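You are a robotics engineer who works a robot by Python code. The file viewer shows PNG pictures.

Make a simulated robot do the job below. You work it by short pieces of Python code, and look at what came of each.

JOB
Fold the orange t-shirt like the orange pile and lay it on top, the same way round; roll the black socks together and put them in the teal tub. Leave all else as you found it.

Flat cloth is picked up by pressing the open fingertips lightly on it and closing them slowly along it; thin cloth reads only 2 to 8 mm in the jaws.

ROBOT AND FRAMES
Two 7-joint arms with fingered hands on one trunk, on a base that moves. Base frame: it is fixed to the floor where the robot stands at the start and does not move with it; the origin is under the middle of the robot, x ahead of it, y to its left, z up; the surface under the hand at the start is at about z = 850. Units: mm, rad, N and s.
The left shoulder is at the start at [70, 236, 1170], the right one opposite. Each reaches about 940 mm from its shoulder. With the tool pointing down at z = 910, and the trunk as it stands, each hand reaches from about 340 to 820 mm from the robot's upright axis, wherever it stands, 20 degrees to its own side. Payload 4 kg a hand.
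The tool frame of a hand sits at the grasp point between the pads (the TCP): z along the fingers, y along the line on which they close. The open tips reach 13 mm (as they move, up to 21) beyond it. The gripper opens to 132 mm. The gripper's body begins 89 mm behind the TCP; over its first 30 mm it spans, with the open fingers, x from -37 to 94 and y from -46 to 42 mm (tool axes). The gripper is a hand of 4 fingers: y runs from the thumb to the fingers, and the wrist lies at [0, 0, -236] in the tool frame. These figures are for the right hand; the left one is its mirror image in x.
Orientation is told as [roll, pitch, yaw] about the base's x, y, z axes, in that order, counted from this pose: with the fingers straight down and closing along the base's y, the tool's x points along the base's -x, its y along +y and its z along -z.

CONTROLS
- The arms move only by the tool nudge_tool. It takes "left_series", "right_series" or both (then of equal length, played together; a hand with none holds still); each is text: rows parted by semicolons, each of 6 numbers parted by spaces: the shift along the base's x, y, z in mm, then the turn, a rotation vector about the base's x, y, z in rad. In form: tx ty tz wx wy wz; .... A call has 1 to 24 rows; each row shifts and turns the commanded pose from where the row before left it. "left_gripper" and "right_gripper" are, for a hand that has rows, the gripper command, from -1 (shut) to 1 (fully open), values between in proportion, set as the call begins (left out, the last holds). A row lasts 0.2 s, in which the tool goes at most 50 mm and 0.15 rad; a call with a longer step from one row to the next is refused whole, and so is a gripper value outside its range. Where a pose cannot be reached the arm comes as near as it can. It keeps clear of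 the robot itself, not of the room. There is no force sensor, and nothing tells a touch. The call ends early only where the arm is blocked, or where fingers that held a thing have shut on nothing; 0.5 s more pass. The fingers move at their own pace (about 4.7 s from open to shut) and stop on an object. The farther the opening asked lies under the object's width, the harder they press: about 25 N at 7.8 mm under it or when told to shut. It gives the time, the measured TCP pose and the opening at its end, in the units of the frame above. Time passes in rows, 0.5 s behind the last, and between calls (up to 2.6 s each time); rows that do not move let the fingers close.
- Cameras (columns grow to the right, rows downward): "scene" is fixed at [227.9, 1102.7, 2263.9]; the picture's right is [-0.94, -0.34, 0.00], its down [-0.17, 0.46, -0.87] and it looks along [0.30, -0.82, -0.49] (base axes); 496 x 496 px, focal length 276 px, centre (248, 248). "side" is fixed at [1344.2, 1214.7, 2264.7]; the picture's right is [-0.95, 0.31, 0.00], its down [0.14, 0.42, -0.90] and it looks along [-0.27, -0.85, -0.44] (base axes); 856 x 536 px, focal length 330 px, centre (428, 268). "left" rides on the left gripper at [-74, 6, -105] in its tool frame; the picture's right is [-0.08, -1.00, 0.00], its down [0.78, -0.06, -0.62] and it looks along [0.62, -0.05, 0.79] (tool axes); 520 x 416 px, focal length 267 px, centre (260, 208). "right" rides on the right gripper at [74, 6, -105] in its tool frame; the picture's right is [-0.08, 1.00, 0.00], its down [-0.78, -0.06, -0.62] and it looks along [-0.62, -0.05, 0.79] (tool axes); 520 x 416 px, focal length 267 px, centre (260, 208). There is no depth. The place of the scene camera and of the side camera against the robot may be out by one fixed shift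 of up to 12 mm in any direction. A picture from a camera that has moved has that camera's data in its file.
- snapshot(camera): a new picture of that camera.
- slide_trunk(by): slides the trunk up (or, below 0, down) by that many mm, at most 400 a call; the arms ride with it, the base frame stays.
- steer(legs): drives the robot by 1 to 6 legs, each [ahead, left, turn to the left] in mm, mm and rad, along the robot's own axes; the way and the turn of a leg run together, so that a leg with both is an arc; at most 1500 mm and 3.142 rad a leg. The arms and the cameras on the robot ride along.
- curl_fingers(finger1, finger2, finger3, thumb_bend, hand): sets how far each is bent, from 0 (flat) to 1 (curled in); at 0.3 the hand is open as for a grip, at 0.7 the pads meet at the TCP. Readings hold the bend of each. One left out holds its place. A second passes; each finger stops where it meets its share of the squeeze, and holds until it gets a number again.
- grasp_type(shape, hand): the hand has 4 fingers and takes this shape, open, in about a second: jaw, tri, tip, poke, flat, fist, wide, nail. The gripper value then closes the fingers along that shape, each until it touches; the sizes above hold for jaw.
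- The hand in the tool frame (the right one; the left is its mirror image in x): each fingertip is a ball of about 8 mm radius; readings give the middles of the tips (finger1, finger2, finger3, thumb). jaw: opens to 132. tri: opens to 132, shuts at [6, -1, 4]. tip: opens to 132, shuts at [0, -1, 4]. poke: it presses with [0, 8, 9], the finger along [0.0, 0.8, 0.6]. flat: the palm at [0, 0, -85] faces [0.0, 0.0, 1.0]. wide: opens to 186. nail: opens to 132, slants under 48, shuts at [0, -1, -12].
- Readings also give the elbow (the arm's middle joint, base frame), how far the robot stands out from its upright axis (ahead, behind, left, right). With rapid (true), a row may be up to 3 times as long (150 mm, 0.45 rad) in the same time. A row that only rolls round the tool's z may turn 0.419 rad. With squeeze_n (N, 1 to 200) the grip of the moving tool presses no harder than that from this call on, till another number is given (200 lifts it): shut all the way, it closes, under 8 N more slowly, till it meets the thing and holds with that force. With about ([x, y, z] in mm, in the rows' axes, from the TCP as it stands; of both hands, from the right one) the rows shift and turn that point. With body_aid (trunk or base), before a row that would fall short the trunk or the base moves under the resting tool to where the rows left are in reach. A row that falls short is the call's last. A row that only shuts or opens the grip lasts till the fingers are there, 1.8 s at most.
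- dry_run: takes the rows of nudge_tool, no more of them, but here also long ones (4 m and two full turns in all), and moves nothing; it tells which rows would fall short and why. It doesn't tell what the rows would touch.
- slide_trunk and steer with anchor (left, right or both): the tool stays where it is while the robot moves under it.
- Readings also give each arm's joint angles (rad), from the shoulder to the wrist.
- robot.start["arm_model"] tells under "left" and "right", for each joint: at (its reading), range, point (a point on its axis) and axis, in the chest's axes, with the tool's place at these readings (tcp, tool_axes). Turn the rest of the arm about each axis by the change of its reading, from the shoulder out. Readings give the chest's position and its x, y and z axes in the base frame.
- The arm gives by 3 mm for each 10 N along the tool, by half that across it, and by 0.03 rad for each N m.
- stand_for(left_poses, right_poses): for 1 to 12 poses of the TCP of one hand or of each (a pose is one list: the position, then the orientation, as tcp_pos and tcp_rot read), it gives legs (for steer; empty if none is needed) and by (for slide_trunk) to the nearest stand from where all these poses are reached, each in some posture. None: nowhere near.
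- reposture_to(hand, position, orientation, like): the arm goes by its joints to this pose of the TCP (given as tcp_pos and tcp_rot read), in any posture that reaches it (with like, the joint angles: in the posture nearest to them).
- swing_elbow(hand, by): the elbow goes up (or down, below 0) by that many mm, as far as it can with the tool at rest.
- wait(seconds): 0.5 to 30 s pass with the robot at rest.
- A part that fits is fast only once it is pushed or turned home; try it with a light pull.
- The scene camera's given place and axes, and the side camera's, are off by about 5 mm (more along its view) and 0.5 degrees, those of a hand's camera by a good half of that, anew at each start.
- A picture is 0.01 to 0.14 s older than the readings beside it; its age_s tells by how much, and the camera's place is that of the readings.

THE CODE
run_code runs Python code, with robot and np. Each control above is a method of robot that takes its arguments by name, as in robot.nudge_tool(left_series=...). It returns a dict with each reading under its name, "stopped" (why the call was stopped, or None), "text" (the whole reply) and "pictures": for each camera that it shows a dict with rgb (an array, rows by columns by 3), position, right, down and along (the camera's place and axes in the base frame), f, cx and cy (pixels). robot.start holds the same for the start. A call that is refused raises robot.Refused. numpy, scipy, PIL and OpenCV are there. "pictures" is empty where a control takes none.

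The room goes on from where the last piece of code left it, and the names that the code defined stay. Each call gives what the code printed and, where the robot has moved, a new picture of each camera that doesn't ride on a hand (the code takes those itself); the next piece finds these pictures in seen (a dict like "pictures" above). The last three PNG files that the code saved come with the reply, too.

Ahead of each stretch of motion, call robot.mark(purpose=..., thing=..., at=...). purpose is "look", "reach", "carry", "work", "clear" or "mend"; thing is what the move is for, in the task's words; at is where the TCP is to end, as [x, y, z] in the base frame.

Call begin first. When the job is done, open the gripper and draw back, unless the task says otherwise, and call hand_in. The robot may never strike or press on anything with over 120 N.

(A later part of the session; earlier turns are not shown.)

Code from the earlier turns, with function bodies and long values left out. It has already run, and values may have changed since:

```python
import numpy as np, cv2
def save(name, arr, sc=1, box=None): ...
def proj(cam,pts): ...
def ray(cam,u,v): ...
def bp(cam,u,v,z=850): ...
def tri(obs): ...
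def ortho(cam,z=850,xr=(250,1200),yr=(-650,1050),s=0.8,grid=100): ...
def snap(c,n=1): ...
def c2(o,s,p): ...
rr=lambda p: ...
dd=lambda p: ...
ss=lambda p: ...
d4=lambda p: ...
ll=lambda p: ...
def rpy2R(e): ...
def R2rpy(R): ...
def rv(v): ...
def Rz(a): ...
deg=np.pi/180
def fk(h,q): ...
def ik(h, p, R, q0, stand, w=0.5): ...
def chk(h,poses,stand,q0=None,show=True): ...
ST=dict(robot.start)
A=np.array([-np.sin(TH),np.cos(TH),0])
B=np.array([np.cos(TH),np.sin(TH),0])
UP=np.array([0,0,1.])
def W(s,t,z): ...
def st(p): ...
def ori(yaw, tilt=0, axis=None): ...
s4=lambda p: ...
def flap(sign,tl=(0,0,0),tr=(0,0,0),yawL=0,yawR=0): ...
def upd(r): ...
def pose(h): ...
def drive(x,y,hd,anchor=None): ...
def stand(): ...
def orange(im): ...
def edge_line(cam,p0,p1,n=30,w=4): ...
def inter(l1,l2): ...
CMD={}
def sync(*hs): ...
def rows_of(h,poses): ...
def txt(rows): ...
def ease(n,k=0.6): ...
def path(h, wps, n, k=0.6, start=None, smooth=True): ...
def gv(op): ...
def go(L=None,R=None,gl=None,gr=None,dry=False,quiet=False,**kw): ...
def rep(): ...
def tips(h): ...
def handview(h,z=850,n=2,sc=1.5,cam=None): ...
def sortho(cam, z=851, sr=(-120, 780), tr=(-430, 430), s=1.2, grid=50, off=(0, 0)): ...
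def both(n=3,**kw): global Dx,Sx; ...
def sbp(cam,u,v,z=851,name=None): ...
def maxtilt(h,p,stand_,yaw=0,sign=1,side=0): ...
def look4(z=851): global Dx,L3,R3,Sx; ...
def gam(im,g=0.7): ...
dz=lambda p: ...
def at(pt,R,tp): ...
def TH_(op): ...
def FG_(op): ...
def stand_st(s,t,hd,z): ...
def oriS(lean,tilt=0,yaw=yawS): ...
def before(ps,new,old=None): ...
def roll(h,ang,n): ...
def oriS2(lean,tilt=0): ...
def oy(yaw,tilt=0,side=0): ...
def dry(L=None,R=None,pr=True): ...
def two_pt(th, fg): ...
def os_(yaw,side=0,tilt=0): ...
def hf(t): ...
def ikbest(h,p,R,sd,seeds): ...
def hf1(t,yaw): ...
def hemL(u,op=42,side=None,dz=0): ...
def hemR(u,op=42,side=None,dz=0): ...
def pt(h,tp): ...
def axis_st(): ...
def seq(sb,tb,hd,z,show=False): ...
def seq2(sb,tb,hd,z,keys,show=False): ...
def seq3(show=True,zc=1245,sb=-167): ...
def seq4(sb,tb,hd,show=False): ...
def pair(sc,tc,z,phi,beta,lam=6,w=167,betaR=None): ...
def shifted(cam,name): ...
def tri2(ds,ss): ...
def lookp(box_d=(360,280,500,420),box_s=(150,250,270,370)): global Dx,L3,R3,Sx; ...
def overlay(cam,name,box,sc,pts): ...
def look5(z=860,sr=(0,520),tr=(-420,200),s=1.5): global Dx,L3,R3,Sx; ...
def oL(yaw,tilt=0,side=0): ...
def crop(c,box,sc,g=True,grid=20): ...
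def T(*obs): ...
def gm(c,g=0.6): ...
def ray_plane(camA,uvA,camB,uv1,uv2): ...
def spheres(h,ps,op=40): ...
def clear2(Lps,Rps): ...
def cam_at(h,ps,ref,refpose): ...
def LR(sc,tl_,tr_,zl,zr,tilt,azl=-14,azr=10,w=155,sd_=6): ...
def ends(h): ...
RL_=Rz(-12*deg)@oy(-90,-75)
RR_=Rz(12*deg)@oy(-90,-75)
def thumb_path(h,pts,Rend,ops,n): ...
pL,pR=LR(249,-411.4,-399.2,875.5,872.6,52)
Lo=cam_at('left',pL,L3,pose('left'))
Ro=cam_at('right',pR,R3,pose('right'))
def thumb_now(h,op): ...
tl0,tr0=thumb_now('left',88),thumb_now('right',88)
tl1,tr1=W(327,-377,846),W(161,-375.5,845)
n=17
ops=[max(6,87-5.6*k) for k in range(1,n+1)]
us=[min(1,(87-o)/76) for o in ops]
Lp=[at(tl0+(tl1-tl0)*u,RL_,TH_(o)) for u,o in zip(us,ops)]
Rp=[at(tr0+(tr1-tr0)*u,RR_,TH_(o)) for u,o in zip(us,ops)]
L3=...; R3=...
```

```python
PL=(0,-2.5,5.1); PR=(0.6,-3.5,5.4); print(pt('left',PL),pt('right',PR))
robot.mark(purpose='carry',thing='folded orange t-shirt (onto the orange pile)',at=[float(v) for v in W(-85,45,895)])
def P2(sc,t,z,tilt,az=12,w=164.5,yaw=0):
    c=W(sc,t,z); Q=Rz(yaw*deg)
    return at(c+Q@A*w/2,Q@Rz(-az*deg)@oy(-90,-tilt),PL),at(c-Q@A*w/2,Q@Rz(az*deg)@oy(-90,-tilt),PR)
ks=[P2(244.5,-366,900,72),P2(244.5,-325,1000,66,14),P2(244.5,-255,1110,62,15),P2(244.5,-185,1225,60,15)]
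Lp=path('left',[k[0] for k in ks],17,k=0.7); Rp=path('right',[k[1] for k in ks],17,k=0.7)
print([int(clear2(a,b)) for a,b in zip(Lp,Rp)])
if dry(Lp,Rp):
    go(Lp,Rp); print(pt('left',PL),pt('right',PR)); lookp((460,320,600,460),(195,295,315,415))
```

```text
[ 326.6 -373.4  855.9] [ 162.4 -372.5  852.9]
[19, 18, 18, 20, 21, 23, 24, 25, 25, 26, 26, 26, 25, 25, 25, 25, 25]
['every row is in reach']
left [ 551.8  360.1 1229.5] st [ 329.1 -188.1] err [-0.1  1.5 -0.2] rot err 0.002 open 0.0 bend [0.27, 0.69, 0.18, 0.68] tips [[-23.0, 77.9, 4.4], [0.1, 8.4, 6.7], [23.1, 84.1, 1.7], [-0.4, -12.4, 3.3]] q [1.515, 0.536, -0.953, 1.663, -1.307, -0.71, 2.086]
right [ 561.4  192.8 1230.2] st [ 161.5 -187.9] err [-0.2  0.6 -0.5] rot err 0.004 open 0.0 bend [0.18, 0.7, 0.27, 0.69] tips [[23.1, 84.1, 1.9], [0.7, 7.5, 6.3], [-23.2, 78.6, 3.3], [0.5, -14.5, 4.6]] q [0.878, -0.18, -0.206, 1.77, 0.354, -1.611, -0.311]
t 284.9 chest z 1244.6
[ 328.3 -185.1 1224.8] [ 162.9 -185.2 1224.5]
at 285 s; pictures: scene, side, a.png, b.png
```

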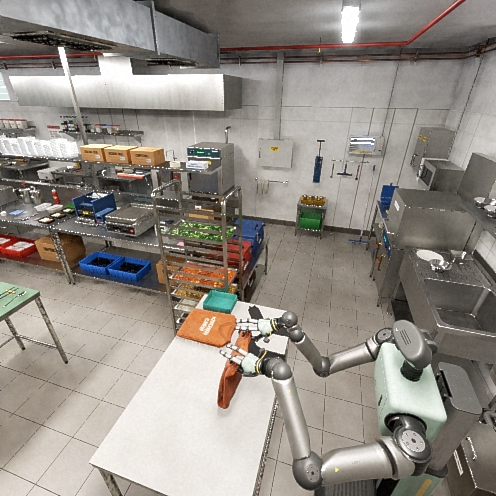

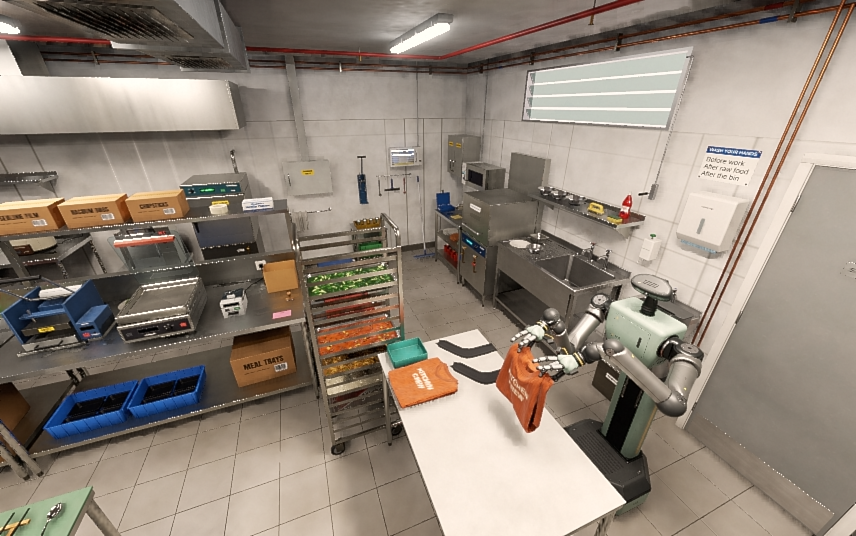

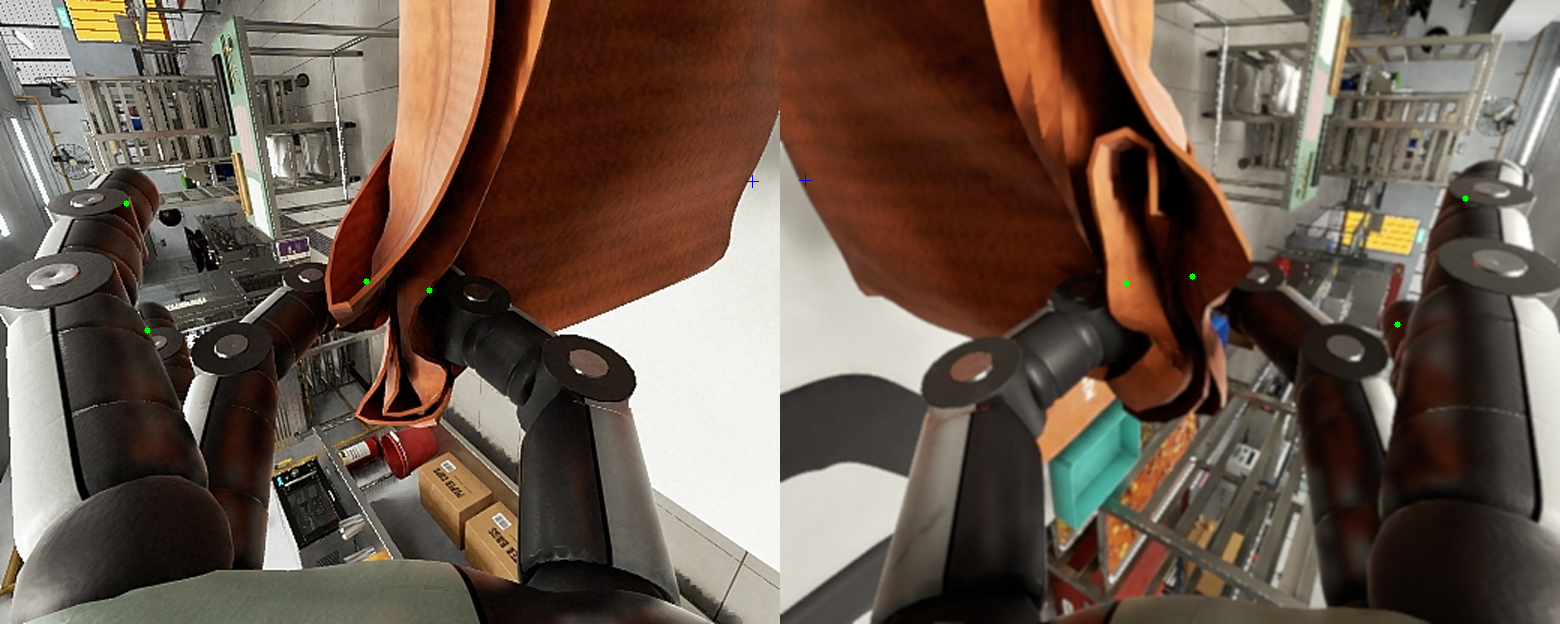

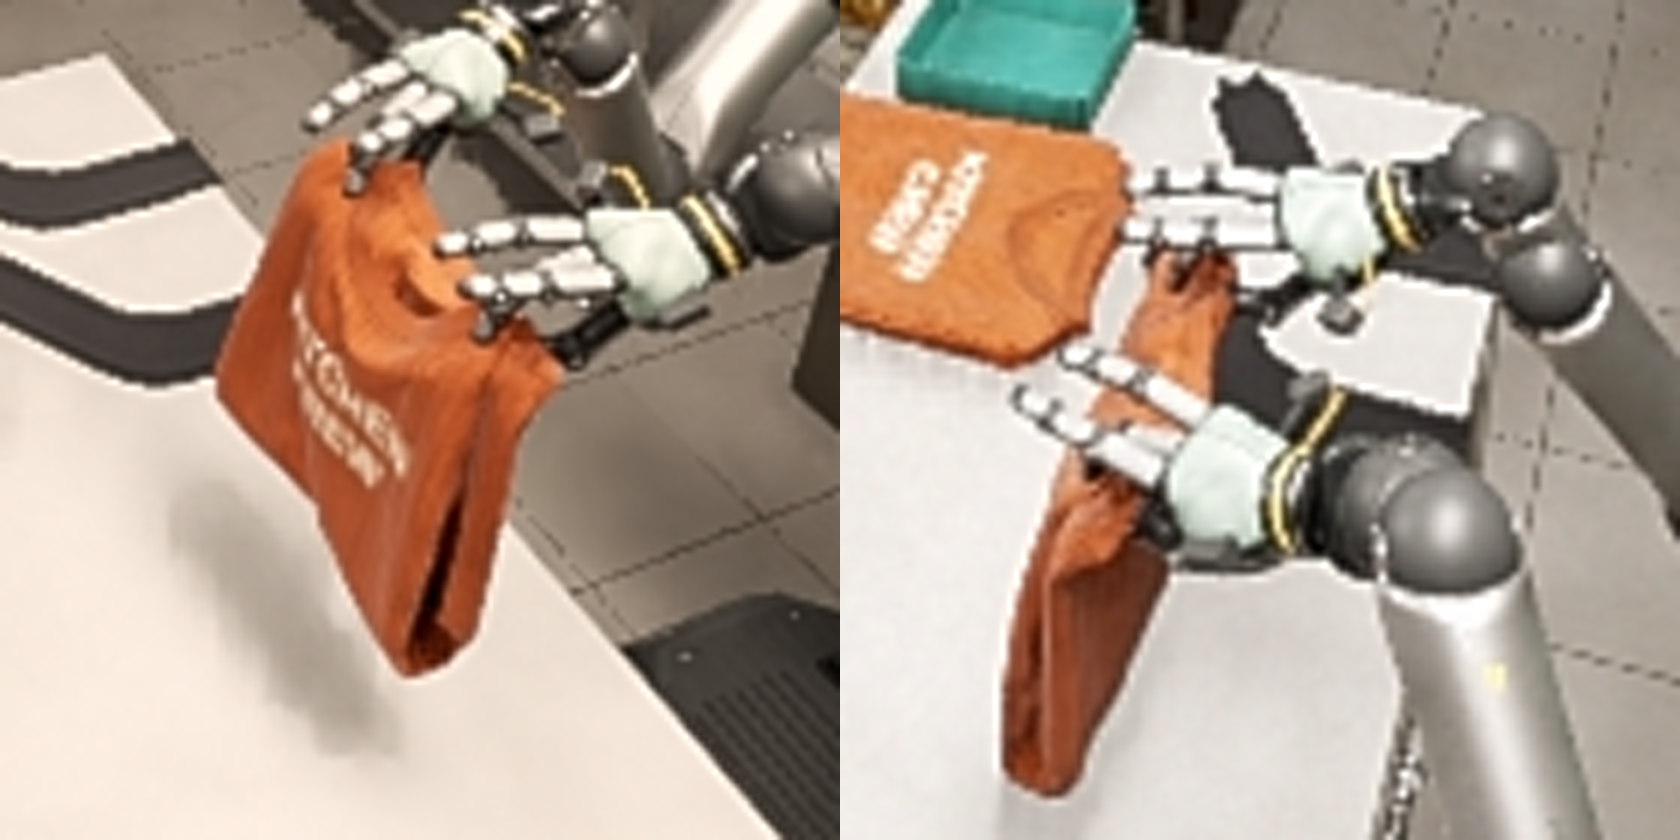

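```python
import inspect
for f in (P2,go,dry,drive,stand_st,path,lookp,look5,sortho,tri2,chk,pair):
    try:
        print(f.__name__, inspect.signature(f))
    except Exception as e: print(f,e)
rep()
print(axis_st())
Sx=snap('scene',3); Dx=snap('side',3)
from PIL import Image
print(type(Sx))
```

```text
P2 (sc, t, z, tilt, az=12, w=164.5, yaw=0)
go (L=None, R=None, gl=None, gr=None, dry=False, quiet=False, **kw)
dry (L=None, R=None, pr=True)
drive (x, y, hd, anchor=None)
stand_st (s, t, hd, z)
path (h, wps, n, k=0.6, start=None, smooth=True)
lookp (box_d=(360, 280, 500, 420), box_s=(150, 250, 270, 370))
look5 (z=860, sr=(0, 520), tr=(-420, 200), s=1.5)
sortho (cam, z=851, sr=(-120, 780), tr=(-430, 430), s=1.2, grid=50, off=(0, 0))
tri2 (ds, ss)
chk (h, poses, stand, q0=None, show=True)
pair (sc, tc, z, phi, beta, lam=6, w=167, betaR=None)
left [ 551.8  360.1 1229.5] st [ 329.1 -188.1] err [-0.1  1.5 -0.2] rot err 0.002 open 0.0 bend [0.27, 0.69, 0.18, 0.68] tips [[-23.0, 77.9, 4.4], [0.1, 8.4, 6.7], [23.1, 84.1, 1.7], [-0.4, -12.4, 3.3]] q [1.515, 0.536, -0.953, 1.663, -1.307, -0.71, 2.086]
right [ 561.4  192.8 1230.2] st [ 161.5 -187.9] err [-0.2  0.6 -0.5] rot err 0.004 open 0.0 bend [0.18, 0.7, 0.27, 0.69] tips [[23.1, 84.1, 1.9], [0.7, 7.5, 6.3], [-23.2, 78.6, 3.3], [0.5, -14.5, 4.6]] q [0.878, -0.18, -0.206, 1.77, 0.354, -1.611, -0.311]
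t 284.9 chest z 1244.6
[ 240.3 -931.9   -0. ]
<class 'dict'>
at 287 s; pictures: none, as the robot has not moved
```

```python
print(Sx.keys())
im=Image.fromarray(np.asarray(Dx['rgb']).astype(np.uint8)).crop((330,230,700,536)).resize((370*3,306*3),Image.LANCZOS); im.save('a.png')
im=Image.fromarray(np.asarray(Sx['rgb']).astype(np.uint8)).crop((100,200,400,496)).resize((900,888),Image.LANCZOS); im.save('b.png')
src=[k for k in globals() if not k.startswith('_')]
print(src)
```

```text
dict_keys(['position', 'right', 'down', 'along', 'f', 'cx', 'cy', 'age_s', 'rgb'])
['robot', 'np', 'seen', 'cv2', 'Image', 'P', 'k', 'v', 'save', 'L', 'R', 'l', 'r', 'proj', 'ray', 'bp', 'tri', 'ortho', 'o1', 'o2', 'time', 'datetime', 'snap', 't', 'S0', 'D0', 'R0', 'L0', 'c2', 'rr', 'dd', 'ss', 'd4', 'll', 'pts', 'p', 'e', 'Rot', 'Slerp', 'least_squares', 'RD', 'rpy2R', 'R2rpy', 'rv', 'Rz', 'deg', 'AM', 'fk', 'ik', 'chk', 'ST', 'TH', 'A', 'B', 'O', 'UP', 'W', 'st', 'ori', 'stand', 's4', 'itertools', 'flap', 'Lp', 'Rp', 'x', 'y', 'hd', 'z', 'upd', 'pose', 'drive', 'L1', 'R1', 'orange', 'edge_line', 'inter', 'a0', 'b0', 'c0', 'a1', 'b1', 'c1', 'n', 'q', 'CMD', 'sync', 'rows_of', 'txt', 'ease', 'path', 'gv', 'go', 'rep', 'tips', 'Lw', 'Rw', 'handview', 'L2', 'a', 'R2', 'b', 'L3', 'R3', 'Rt', 'sortho', 'OFF', 'both', 'Sx', 'Dx', 'sbp', 'maxtilt', 'hh', 'zc', 'side', 'look4', 'gam', 'dz', 'Dc', 'pl', 'pd', 'at', 'F2', 'Rl', 'tl', 'er', 'Lo', 'Ro', 'T', 'TH_', 'FG_', 'Rr', 'l1', 'r1', 'pr', 'PL', 'PR', 'Rv', 'stand_st', 'nS', 'eS', 'yawS', 'oriS', 's_', 't_', 'sd', 'before', 'Lh', 'Rh', 'fl', 'fr', 'l2', 'r2', 'roll', 'oriS2', 'tl_', 'tr_', 'oy', 'l0', 'r0', 'la', 'ra', 'lb', 'rb', 'dry', 'y1', 'y2', 'y3', 'sd_', 'ra2', 'ok', 'two_pt', 'th', 'p0', 'op0', 'op1', 'os_', 'hf', 'q0L', 'q0R', 'res',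 'r_', 'ikbest', 'row', 'sr', 'cl', 'cr', 'F', 'hf1', 'q0L2', 'hemL', 'hemR', 'ops', 'sds', 'dzs', 'pt', 'axis_st', 'sl', 'inspect', 'f', 'seq', 'sb', 'tb', 'pair', 'seq2', 'keys', 'seq3', 'seq4', 'Lq', 'Rq', 'h', 'iL', 'iR', 'sd1', 'Q', 'i', 'shifted', 'tri2', 'L4', 'R4', 'os', 'bt', 'lookp', 'D2', 'S2', 'overlay', 'polys', 'd', 'look5', 'L5', 'oL', 'L6', 'crop', 'Ds', 'Ss', 'Rg', 'dv', 'wp', 'th2', 'L7', 'Rg2', 'th3', 'zt', 'im', 'c', 'gm', 'ray_plane', 'uv', 'RgR', 'dvR', 'tgt', 'q0', 'R0_', 'spheres', 'clear2', 'R5', 'R6', 'best', 'az', 'thR', 'Rn', 'Rs', 't0', 'R8', 'cam_at', 'R7', 'Rn2', 'thR2', 'u', 'o', 'LR', 'k1', 'k2', 'ks', 'ends', 'RL_', 'RR_', 'thumb_path', 'pL', 'pR', 'thumb_now', 'tl0', 'tr0', 'tl1', 'tr1', 'us', 'P2', 're']
at 287 s; pictures: a.png, b.png
```

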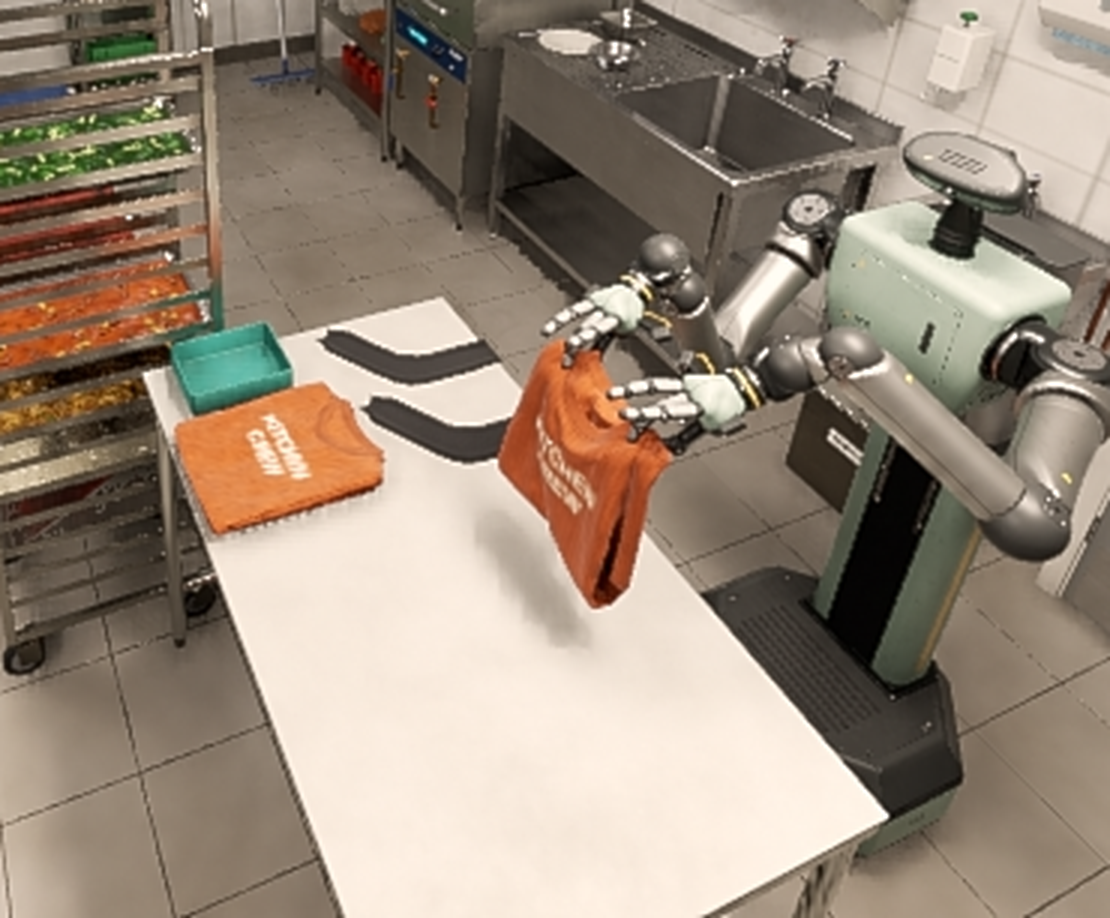

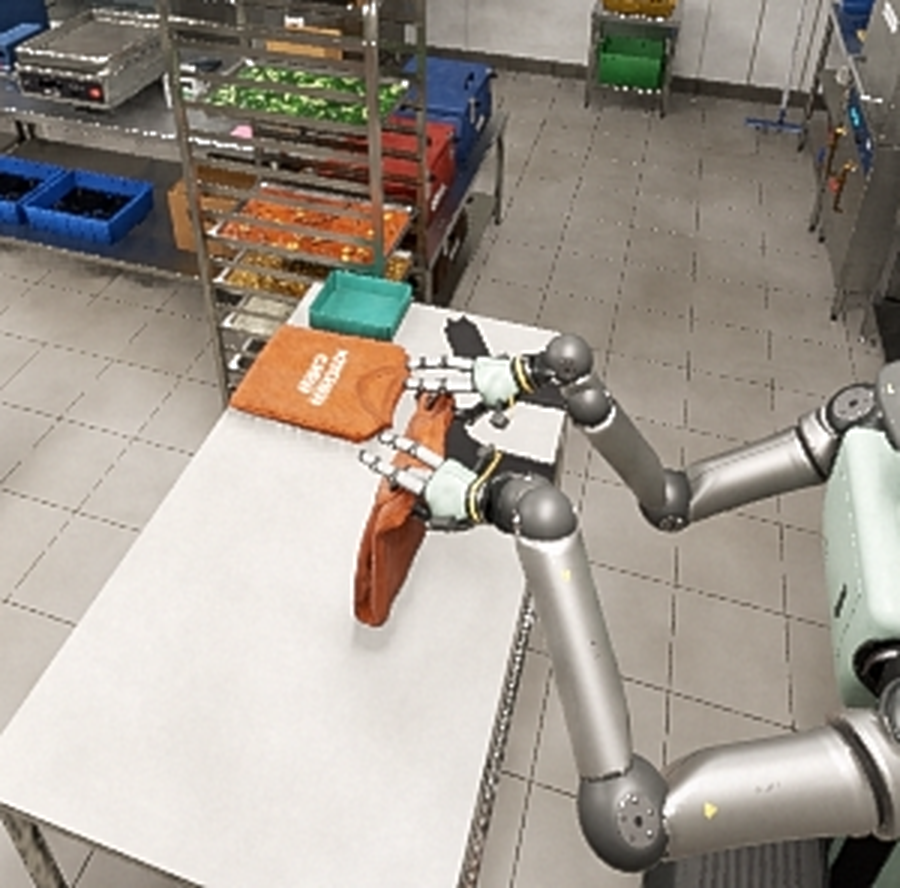

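```python
print(tri2((529,431.7),(224,408.3)))
im=Image.fromarray(np.asarray(Dx['rgb']).astype(np.uint8)).crop((480,320,580,450)).resize((800,1040),Image.LANCZOS); im.save('a.png')
im=Image.fromarray(np.asarray(Sx['rgb']).astype(np.uint8)).crop((190,300,290,430)).resize((800,1040),Image.LANCZOS); im.save('b.png')
# right bottom corner: on plane t const
for tt in (-200,-185,-170,-150,-130):
    cam=shifted(Dx,'side')
    for uv in [(496.7,385),(529,431.7),(512,405)]:
        o=np.array(cam['position']); d=np.array(cam['along'])+np.array(cam['right'])*(uv[0]-cam['cx'])/cam['f']+np.array(cam['down'])*(uv[1]-cam['cy'])/cam['f']
        lam=(tt-(o-W(0,0,0))@B)/(d@B); p=o+lam*d
        print(tt,uv,np.round(st(p),0),round(p[2]))
```

```text
(array([ 352. , -144.5,  929.2]), array([3.9, 3.9]))
-200 (496.7, 385) [  -6. -200.] 857
-200 (529, 431.7) [ 294. -200.] 837
-200 (512, 405) [ 144. -200.] 860
-185 (496.7, 385) [  14. -185.] 882
-185 (529, 431.7) [ 308. -185.] 863
-185 (512, 405) [ 161. -185.] 885
-170 (496.7, 385) [  35. -170.] 907
-170 (529, 431.7) [ 323. -170.] 888
-170 (512, 405) [ 179. -170.] 910
-150 (496.7, 385) [  61. -150.] 940
-150 (529, 431.7) [ 343. -150.] 922
-150 (512, 405) [ 202. -150.] 943
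-130 (496.7, 385) [  88. -130.] 974
-130 (529, 431.7) [ 363. -130.] 955
-130 (512, 405) [ 226. -130.] 976
at 287 s; pictures: a.png, b.png
```

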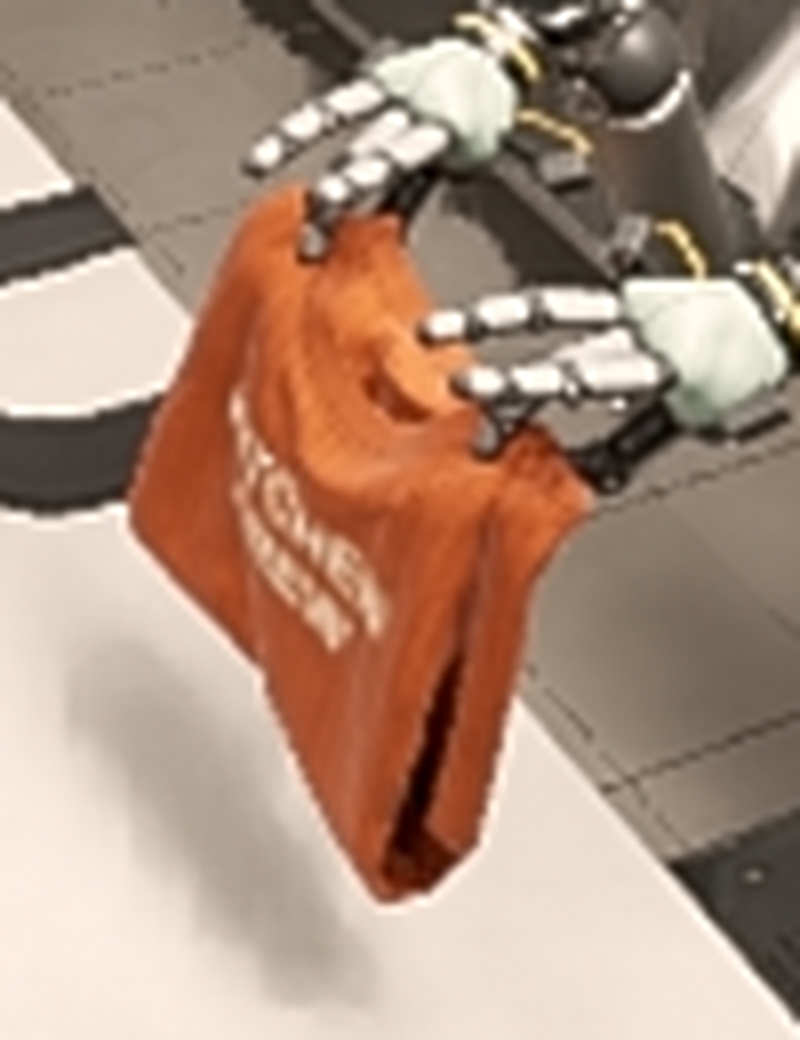

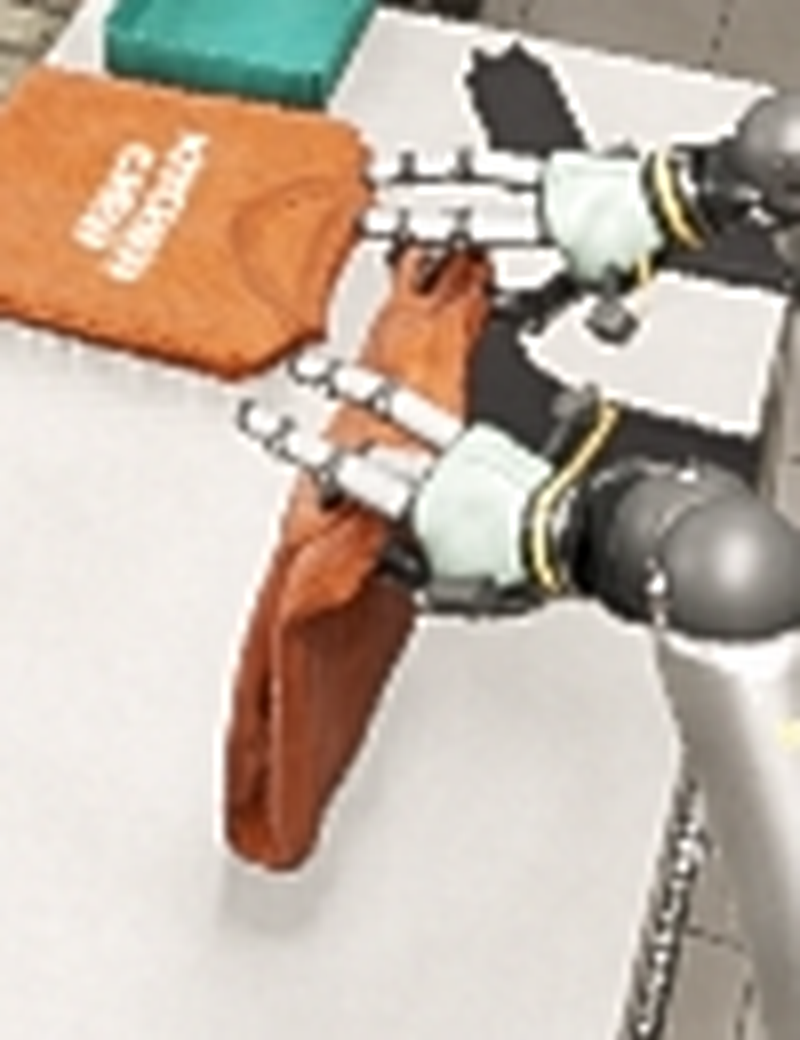

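```python
print(ST.keys())
print(ST['left'] if 'left' in ST else None)
import dis
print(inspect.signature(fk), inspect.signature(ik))
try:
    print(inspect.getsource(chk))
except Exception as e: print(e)
stn=stand_st(-150,-646,0,1244)
seqs=[P2(-145,101,1225,60,15),P2(-145,200,1215,63,15),P2(-145,315,1200,66,15),P2(-150,300,1130,62,15),P2(-158,230,1030,56,15),P2(-165,130,940,52,15),P2(-169,45,893,50,15)]
print(stn)
qL=[1.515, 0.536, -0.953, 1.663, -1.307, -0.71, 2.086]; qR=[0.878, -0.18, -0.206, 1.77, 0.354, -1.611, -0.311]
r=chk('left',[s_[0] for s_ in seqs],stn,qL)
r=chk('right',[s_[1] for s_ in seqs],stn,qR)
```

```text
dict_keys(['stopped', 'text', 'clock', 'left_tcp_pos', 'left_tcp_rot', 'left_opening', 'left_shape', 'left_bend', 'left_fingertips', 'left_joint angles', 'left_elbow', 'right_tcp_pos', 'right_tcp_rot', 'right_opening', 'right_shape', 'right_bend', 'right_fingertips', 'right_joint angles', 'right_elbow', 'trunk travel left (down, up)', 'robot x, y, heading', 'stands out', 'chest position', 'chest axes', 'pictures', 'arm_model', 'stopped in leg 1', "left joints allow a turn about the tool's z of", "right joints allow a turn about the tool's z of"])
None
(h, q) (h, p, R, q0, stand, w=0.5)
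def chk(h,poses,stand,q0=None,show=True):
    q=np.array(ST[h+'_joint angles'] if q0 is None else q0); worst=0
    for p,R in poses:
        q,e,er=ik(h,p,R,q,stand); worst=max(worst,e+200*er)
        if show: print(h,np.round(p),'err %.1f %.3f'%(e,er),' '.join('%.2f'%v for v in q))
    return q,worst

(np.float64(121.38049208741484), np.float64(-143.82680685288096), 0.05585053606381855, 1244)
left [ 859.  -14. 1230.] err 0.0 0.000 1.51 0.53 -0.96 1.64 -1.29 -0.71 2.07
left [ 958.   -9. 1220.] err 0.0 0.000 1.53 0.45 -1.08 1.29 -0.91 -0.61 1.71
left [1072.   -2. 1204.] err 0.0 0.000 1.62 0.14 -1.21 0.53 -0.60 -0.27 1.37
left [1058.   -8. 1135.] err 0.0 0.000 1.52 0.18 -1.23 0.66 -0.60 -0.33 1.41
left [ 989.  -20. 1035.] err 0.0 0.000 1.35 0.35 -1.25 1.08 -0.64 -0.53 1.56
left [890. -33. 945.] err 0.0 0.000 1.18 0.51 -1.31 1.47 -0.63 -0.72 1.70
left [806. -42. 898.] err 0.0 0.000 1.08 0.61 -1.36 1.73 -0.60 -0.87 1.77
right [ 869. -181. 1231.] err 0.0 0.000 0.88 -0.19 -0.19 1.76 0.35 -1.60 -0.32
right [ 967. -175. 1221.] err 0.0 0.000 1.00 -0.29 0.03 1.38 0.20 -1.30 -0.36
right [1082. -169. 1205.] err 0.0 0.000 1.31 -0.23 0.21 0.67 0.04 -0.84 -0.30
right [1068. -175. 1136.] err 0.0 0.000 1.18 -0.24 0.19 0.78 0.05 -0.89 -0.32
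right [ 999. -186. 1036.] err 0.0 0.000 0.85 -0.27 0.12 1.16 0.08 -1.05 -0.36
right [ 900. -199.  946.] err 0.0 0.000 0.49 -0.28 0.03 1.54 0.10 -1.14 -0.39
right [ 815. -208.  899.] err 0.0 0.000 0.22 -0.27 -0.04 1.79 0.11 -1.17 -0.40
at 287 s; pictures: none, as the robot has not moved
```

```python
def joints(h,poses,stand,q0=None):
    q=np.array(ST[h+'_joint angles'] if q0 is None else q0)
    Rb=Rz(stand[2]); o=np.array([stand[0],stand[1],stand[3]])+Rb@np.array([6,1.5,0])
    for p,R in poses:
        q,e,er=ik(h,p,R,q,stand); _,_,pts=fk(h,q)
        el=o+Rb@pts[3]; wr=o+Rb@pts[5]
        print(h,'tcp',np.round(st(p)),round(p[2]),'e %.1f'%(e+200*er),'elbow',np.round(st(el)),round(el[2]),'wrist',np.round(st(wr)),round(wr[2]),' '.join('%.2f'%v for v in q))
    return q
joints('right',[s_[1] for s_ in seqs],stn)
joints('left',[s_[0] for s_ in seqs],stn)
```

```text
right tcp [-229.   98.] 1231 e 0.0 elbow [-314. -293.] 1051 wrist [-281.  -99.] 1349 0.88 -0.19 -0.19 1.76 0.35 -1.60 -0.32
right tcp [-229.  197.] 1221 e 0.0 elbow [-286. -276.] 1092 wrist [-283.   -6.] 1328 1.00 -0.29 0.03 1.38 0.20 -1.30 -0.36
right tcp [-229.  312.] 1205 e 0.0 elbow [-311. -238.] 1189 wrist [-285.  103.] 1302 1.31 -0.23 0.21 0.67 0.04 -0.84 -0.30
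right tcp [-234.  297.] 1136 e 0.0 elbow [-308. -249.] 1145 wrist [-288.   96.] 1247 1.18 -0.24 0.19 0.78 0.05 -0.89 -0.32
right tcp [-241.  228.] 1036 e 0.0 elbow [-296. -300.] 1047 wrist [-292.   38.] 1168 0.85 -0.27 0.12 1.16 0.08 -1.05 -0.36
right tcp [-248.  128.] 946 e 0.0 elbow [-290. -388.] 965 wrist [-296.  -52.] 1092 0.49 -0.28 0.03 1.54 0.10 -1.14 -0.39
right tcp [-252.   43.] 899 e 0.0 elbow [-290. -468.] 926 wrist [-299. -132.] 1051 0.22 -0.27 -0.04 1.79 0.11 -1.17 -0.40
left tcp [-62.  98.] 1230 e 0.0 elbow [ 239. -260.] 1245 wrist [  -9. -100.] 1348 1.51 0.53 -0.96 1.64 -1.29 -0.71 2.07
left tcp [-62. 197.] 1220 e 0.0 elbow [ 211. -248.] 1247 wrist [-7. -7.] 1327 1.53 0.45 -1.08 1.29 -0.91 -0.61 1.71
left tcp [-62. 311.] 1204 e 0.0 elbow [ 105. -227.] 1273 wrist [ -6. 103.] 1301 1.62 0.14 -1.21 0.53 -0.60 -0.27 1.37
left tcp [-67. 297.] 1135 e 0.0 elbow [ 121. -227.] 1240 wrist [-13.  95.] 1246 1.52 0.18 -1.23 0.66 -0.60 -0.33 1.41
left tcp [-75. 227.] 1035 e 0.0 elbow [ 179. -244.] 1183 wrist [-24.  38.] 1167 1.35 0.35 -1.25 1.08 -0.64 -0.53 1.56
left tcp [-82. 128.] 945 e 0.0 elbow [ 229. -276.] 1133 wrist [-34. -52.] 1091 1.18 0.51 -1.31 1.47 -0.63 -0.72 1.70
left tcp [-86.  43.] 898 e 0.0 elbow [ 259. -304.] 1108 wrist [ -39. -132.] 1050 1.08 0.61 -1.36 1.73 -0.60 -0.87 1.77
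at 287 s; pictures: none, as the robot has not moved
```

```python
robot.mark(purpose='carry',thing='folded orange t-shirt, onto the orange pile',at=[float(v) for v in W(-167,45,893)])
r=drive(*stand_st(-150,-646,0,1244)[:3]); print(r['stopped']); sync(); rep(); print(axis_st())
print(pt('left',PL),pt('right',PR))
Sx=snap('scene',3); Dx=snap('side',3)
def cr2(bd=(360,240,540,420),bs=(140,220,300,380),sc=6):
    Image.fromarray(np.asarray(Dx['rgb']).astype(np.uint8)).crop(bd).resize(((bd[2]-bd[0])*sc,(bd[3]-bd[1])*sc),Image.LANCZOS).save('a.png')
    Image.fromarray(np.asarray(Sx['rgb']).astype(np.uint8)).crop(bs).resize(((bs[2]-bs[0])*sc,(bs[3]-bs[1])*sc),Image.LANCZOS).save('b.png')
cr2()
```

```text
None
left [ 857.7  -19.9 1229. ] st [-67.4  96.1] err [0. 0. 0.] rot err 0.000 open 0.0 bend [0.27, 0.69, 0.18, 0.68] tips [[-23.0, 77.9, 4.4], [0.1, 8.4, 6.7], [22.6, 84.3, 0.9], [-0.4, -12.4, 3.3]] q [1.513, 0.538, -0.953, 1.663, -1.306, -0.71, 2.086]
right [ 865.3 -187.  1230. ] st [-234.6   94.3] err [0. 0. 0.] rot err 0.000 open 0.0 bend [0.18, 0.7, 0.27, 0.69] tips [[23.1, 84.9, 1.5], [0.7, 7.5, 6.3], [-23.2, 78.6, 3.3], [0.5, -14.5, 4.6]] q [0.878, -0.18, -0.206, 1.77, 0.354, -1.611, -0.311]
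t 290.6 chest z 1244.5
[-146.  -647.9   -0.6]
[ -68.2   99.1 1224.3] [-233.3   97.  1224.3]
at 291 s; pictures: scene, side, a.png, b.png
```

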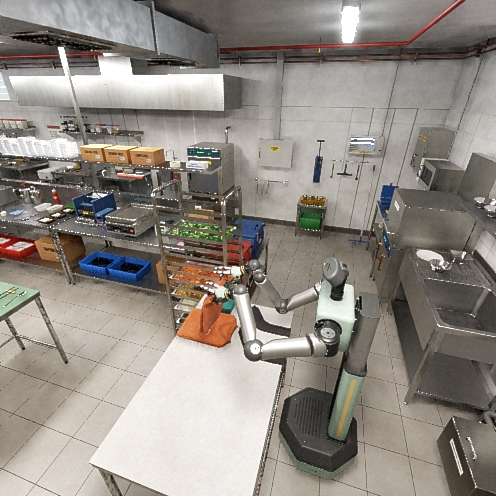

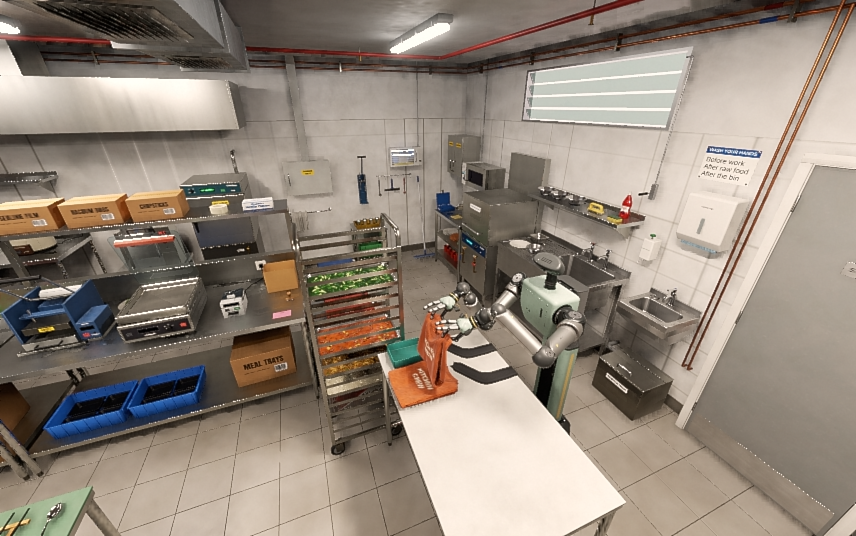

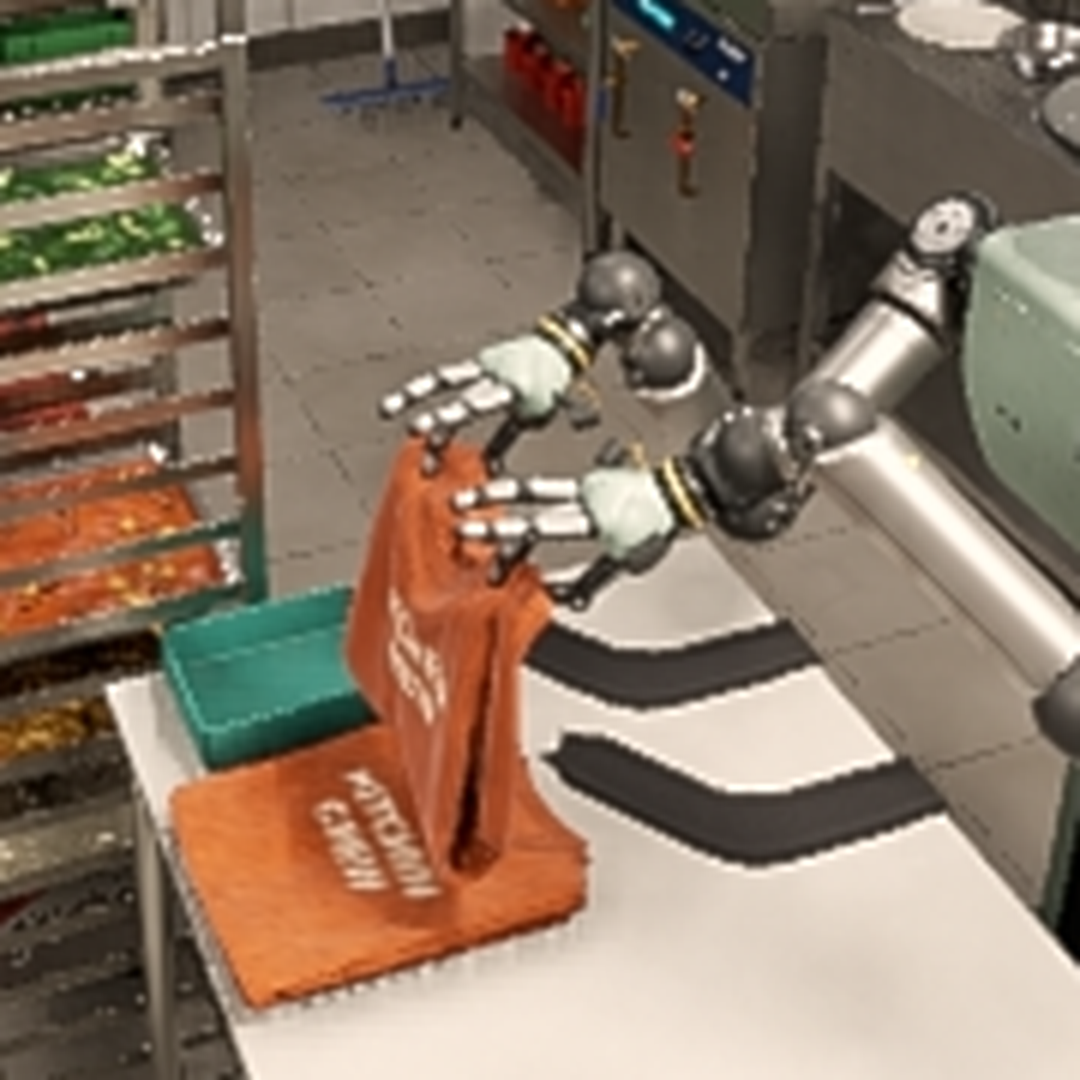

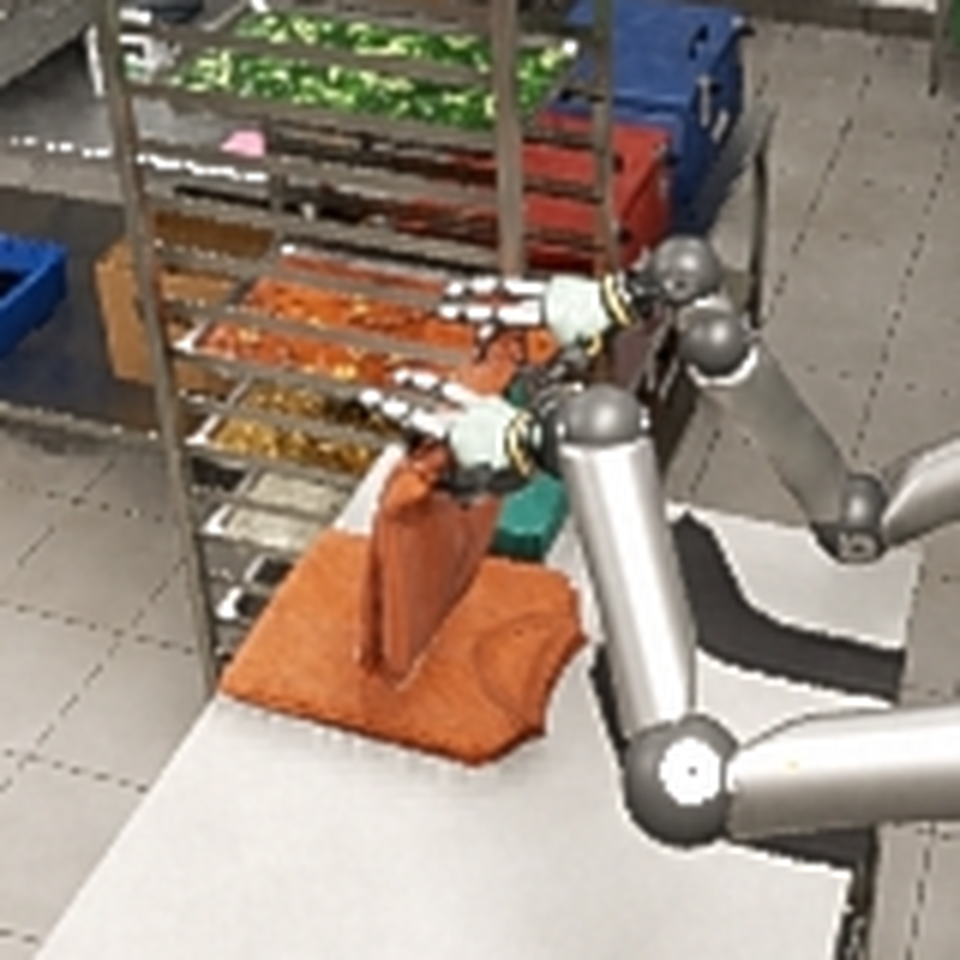

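```python
print('packet LB',tri2((438.3,386),(205.3,334.3)))
print('pile LF',tri2((402,407),(176.7,335.3)))
print('pile RF',tri2((388.7,372.8),(193.7,308.3)))
print('pile Lsh',tri2((360+585/6,240+900/6),(140+478/6,220+762/6)))
L3=snap('left',3); R3=snap('right',3)
im=np.hstack([L3['rgb'],R3['rgb']]).astype(np.uint8); Image.fromarray(im).resize((1560,624),Image.LANCZOS).save('a.png')
cam=shifted(Dx,'side')
for tt in (120,140,160):
    for uv in [(360+345/6,240+650/6),(360+448/6,240+862/6),(360+492/6,240+866/6)]:
        o=np.array(cam['position']); d=np.array(cam['along'])+np.array(cam['right'])*(uv[0]-cam['cx'])/cam['f']+np.array(cam['down'])*(uv[1]-cam['cy'])/cam['f']
        lam=(tt-(o-W(0,0,0))@B)/(d@B); p=o+lam*d
        print(tt,np.round(uv),np.round(st(p),0),round(p[2]))
```

```text
packet LB (array([-48.8, 137.3, 932.4]), array([0.5, 0.5]))
pile LF (array([-38.4, 342.7, 871.7]), array([0.9, 0.9]))
pile RF (array([-292.8,  346. ,  882. ]), array([3.1, 3.1]))
pile Lsh (array([-26.1,  32.6, 881.8]), array([3.8, 3.8]))
120 [418. 348.] [-433.  120.] 879
120 [435. 384.] [-142.  120.] 855
120 [442. 384.] [-41. 120.] 946
140 [418. 348.] [-374.  140.] 932
140 [435. 384.] [-93. 140.] 908
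140 [442. 384.] [  4. 140.] 996
160 [418. 348.] [-314.  160.] 984
160 [435. 384.] [-45. 160.] 962
160 [442. 384.] [ 48. 160.] 1046
at 292 s; pictures: a.png
```

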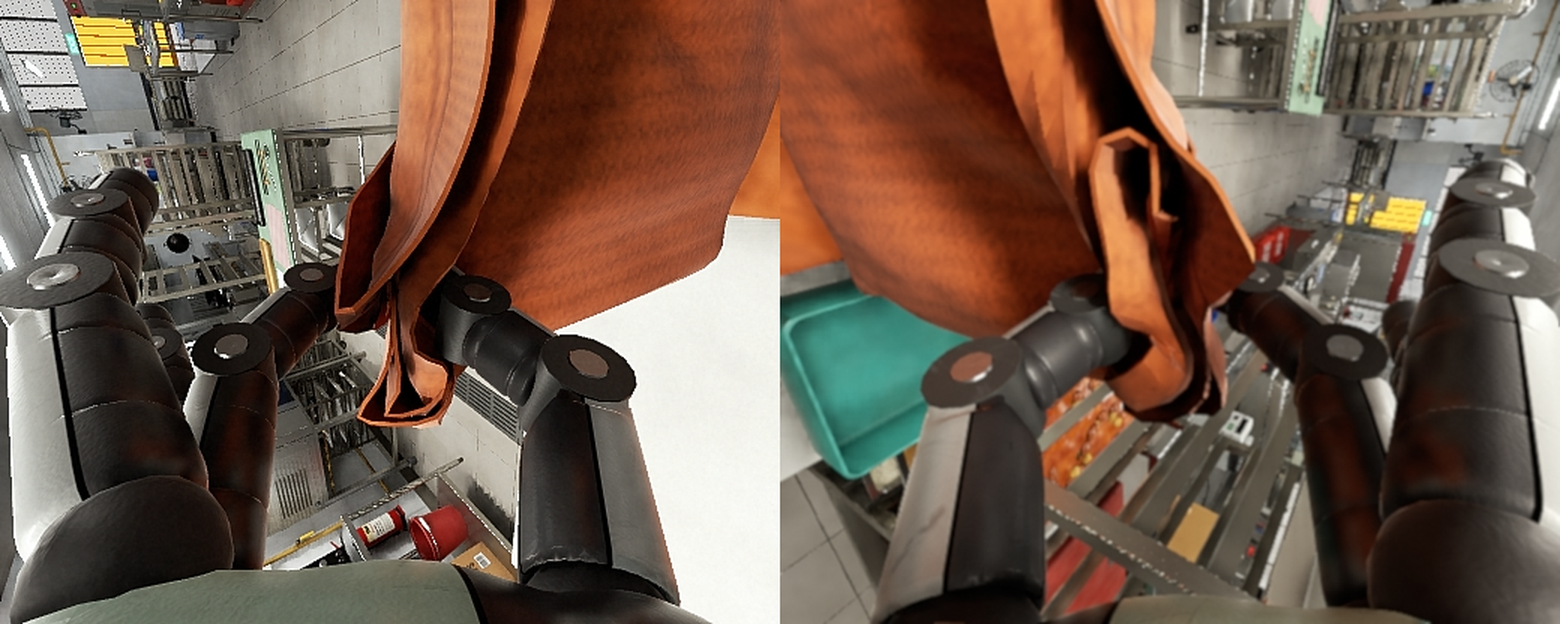

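```python
Dsh=shifted(Dx,'side'); Ssh=shifted(Sx,'scene')
print(T((L3,481,168),(Dsh,442,384.3),(Ssh,206,333.5)))
print(T((R3,50,189),(Dsh,417.6,349)))
for z in (930,945,960,975):
    print(z,np.round(st(bp(L3,481,168,z))),np.round(st(bp(R3,50,189,z))))
for z in (920,930):
    print('tub',z,[np.round(st(bp(R3,u/1.5,v/1.5,z))) for u,v in [(70,478),(5,315),(70,283)]])
print('pile',[np.round(st(bp(R3,u/1.5,v/1.5,877))) for u,v in [(2,272),(55,262)]],[np.round(st(bp(L3,u/1.5,v/1.5,870))) for u,v in [(730,215),(778,218)]])
```

```text
(array([-28. , 119.4, 959.8]), array([8.8, 5.8, 4. ]))
(array([-326.7,  136. ,  945. ]), array([22.9, 22.9]))
930 [-17. 122.] [-314.  123.]
945 [-21. 116.] [-309.  118.]
960 [-25. 111.] [-303.  112.]
975 [-29. 105.] [-298.  106.]
tub 920 [array([-490.,   78.]), array([-327.,   79.]), array([-316.,  124.])]
tub 930 [array([-482.,   75.]), array([-323.,   77.]), array([-313.,  120.])]
pile [array([-309.,   98.]), array([-310.,  133.])] [array([-32., 145.]), array([-34., 114.])]
at 292 s; pictures: none, as the robot has not moved
```

```python
k1=P2(-150,215,1215,62,15); k2=P2(-149,310,1183,64,15)
Lp=path('left',[k1[0],k2[0]],12); Rp=path('right',[k1[1],k2[1]],12)
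dry(Lp,Rp)
go(Lp,Rp)
print(pt('left',PL),pt('right',PR))
Sx=snap('scene',3); Dx=snap('side',3); L3=snap('left',3); R3=snap('right',3)
cr2((360,280,480,420),(150,250,260,370),8)
im=np.hstack([L3['rgb'],R3['rgb']]).astype(np.uint8); Image.fromarray(im).resize((1560,624),Image.LANCZOS).save('c.png')
```

```text
['every row is in reach']
left [1067.2   -6.8 1187.2] st [-66. 306.] err [-0.6 -0.2 -0.3] rot err 0.003 open 0.0 bend [0.27, 0.69, 0.18, 0.68] tips [[-23.0, 77.9, 4.4], [0.1, 8.4, 6.7], [22.6, 84.3, 0.9], [-0.4, -12.4, 3.3]] q [1.567, 0.176, -1.098, 0.623, -0.637, -0.379, 1.316]
right [1079.  -172.9 1188.7] st [-232.5  308.5] err [1.5 0.3 0.2] rot err 0.002 open 0.0 bend [0.18, 0.7, 0.27, 0.69] tips [[23.1, 84.9, 1.5], [0.7, 7.5, 6.3], [-23.2, 78.6, 3.3], [0.5, -14.5, 4.6]] q [1.307, -0.243, 0.201, 0.679, 0.051, -0.869, -0.311]
t 295.1 chest z 1244.1
[ -66.9  309.4 1182.7] [-231.1  311.6 1183.2]
at 295 s; pictures: scene, side, a.png, b.png, c.png
```

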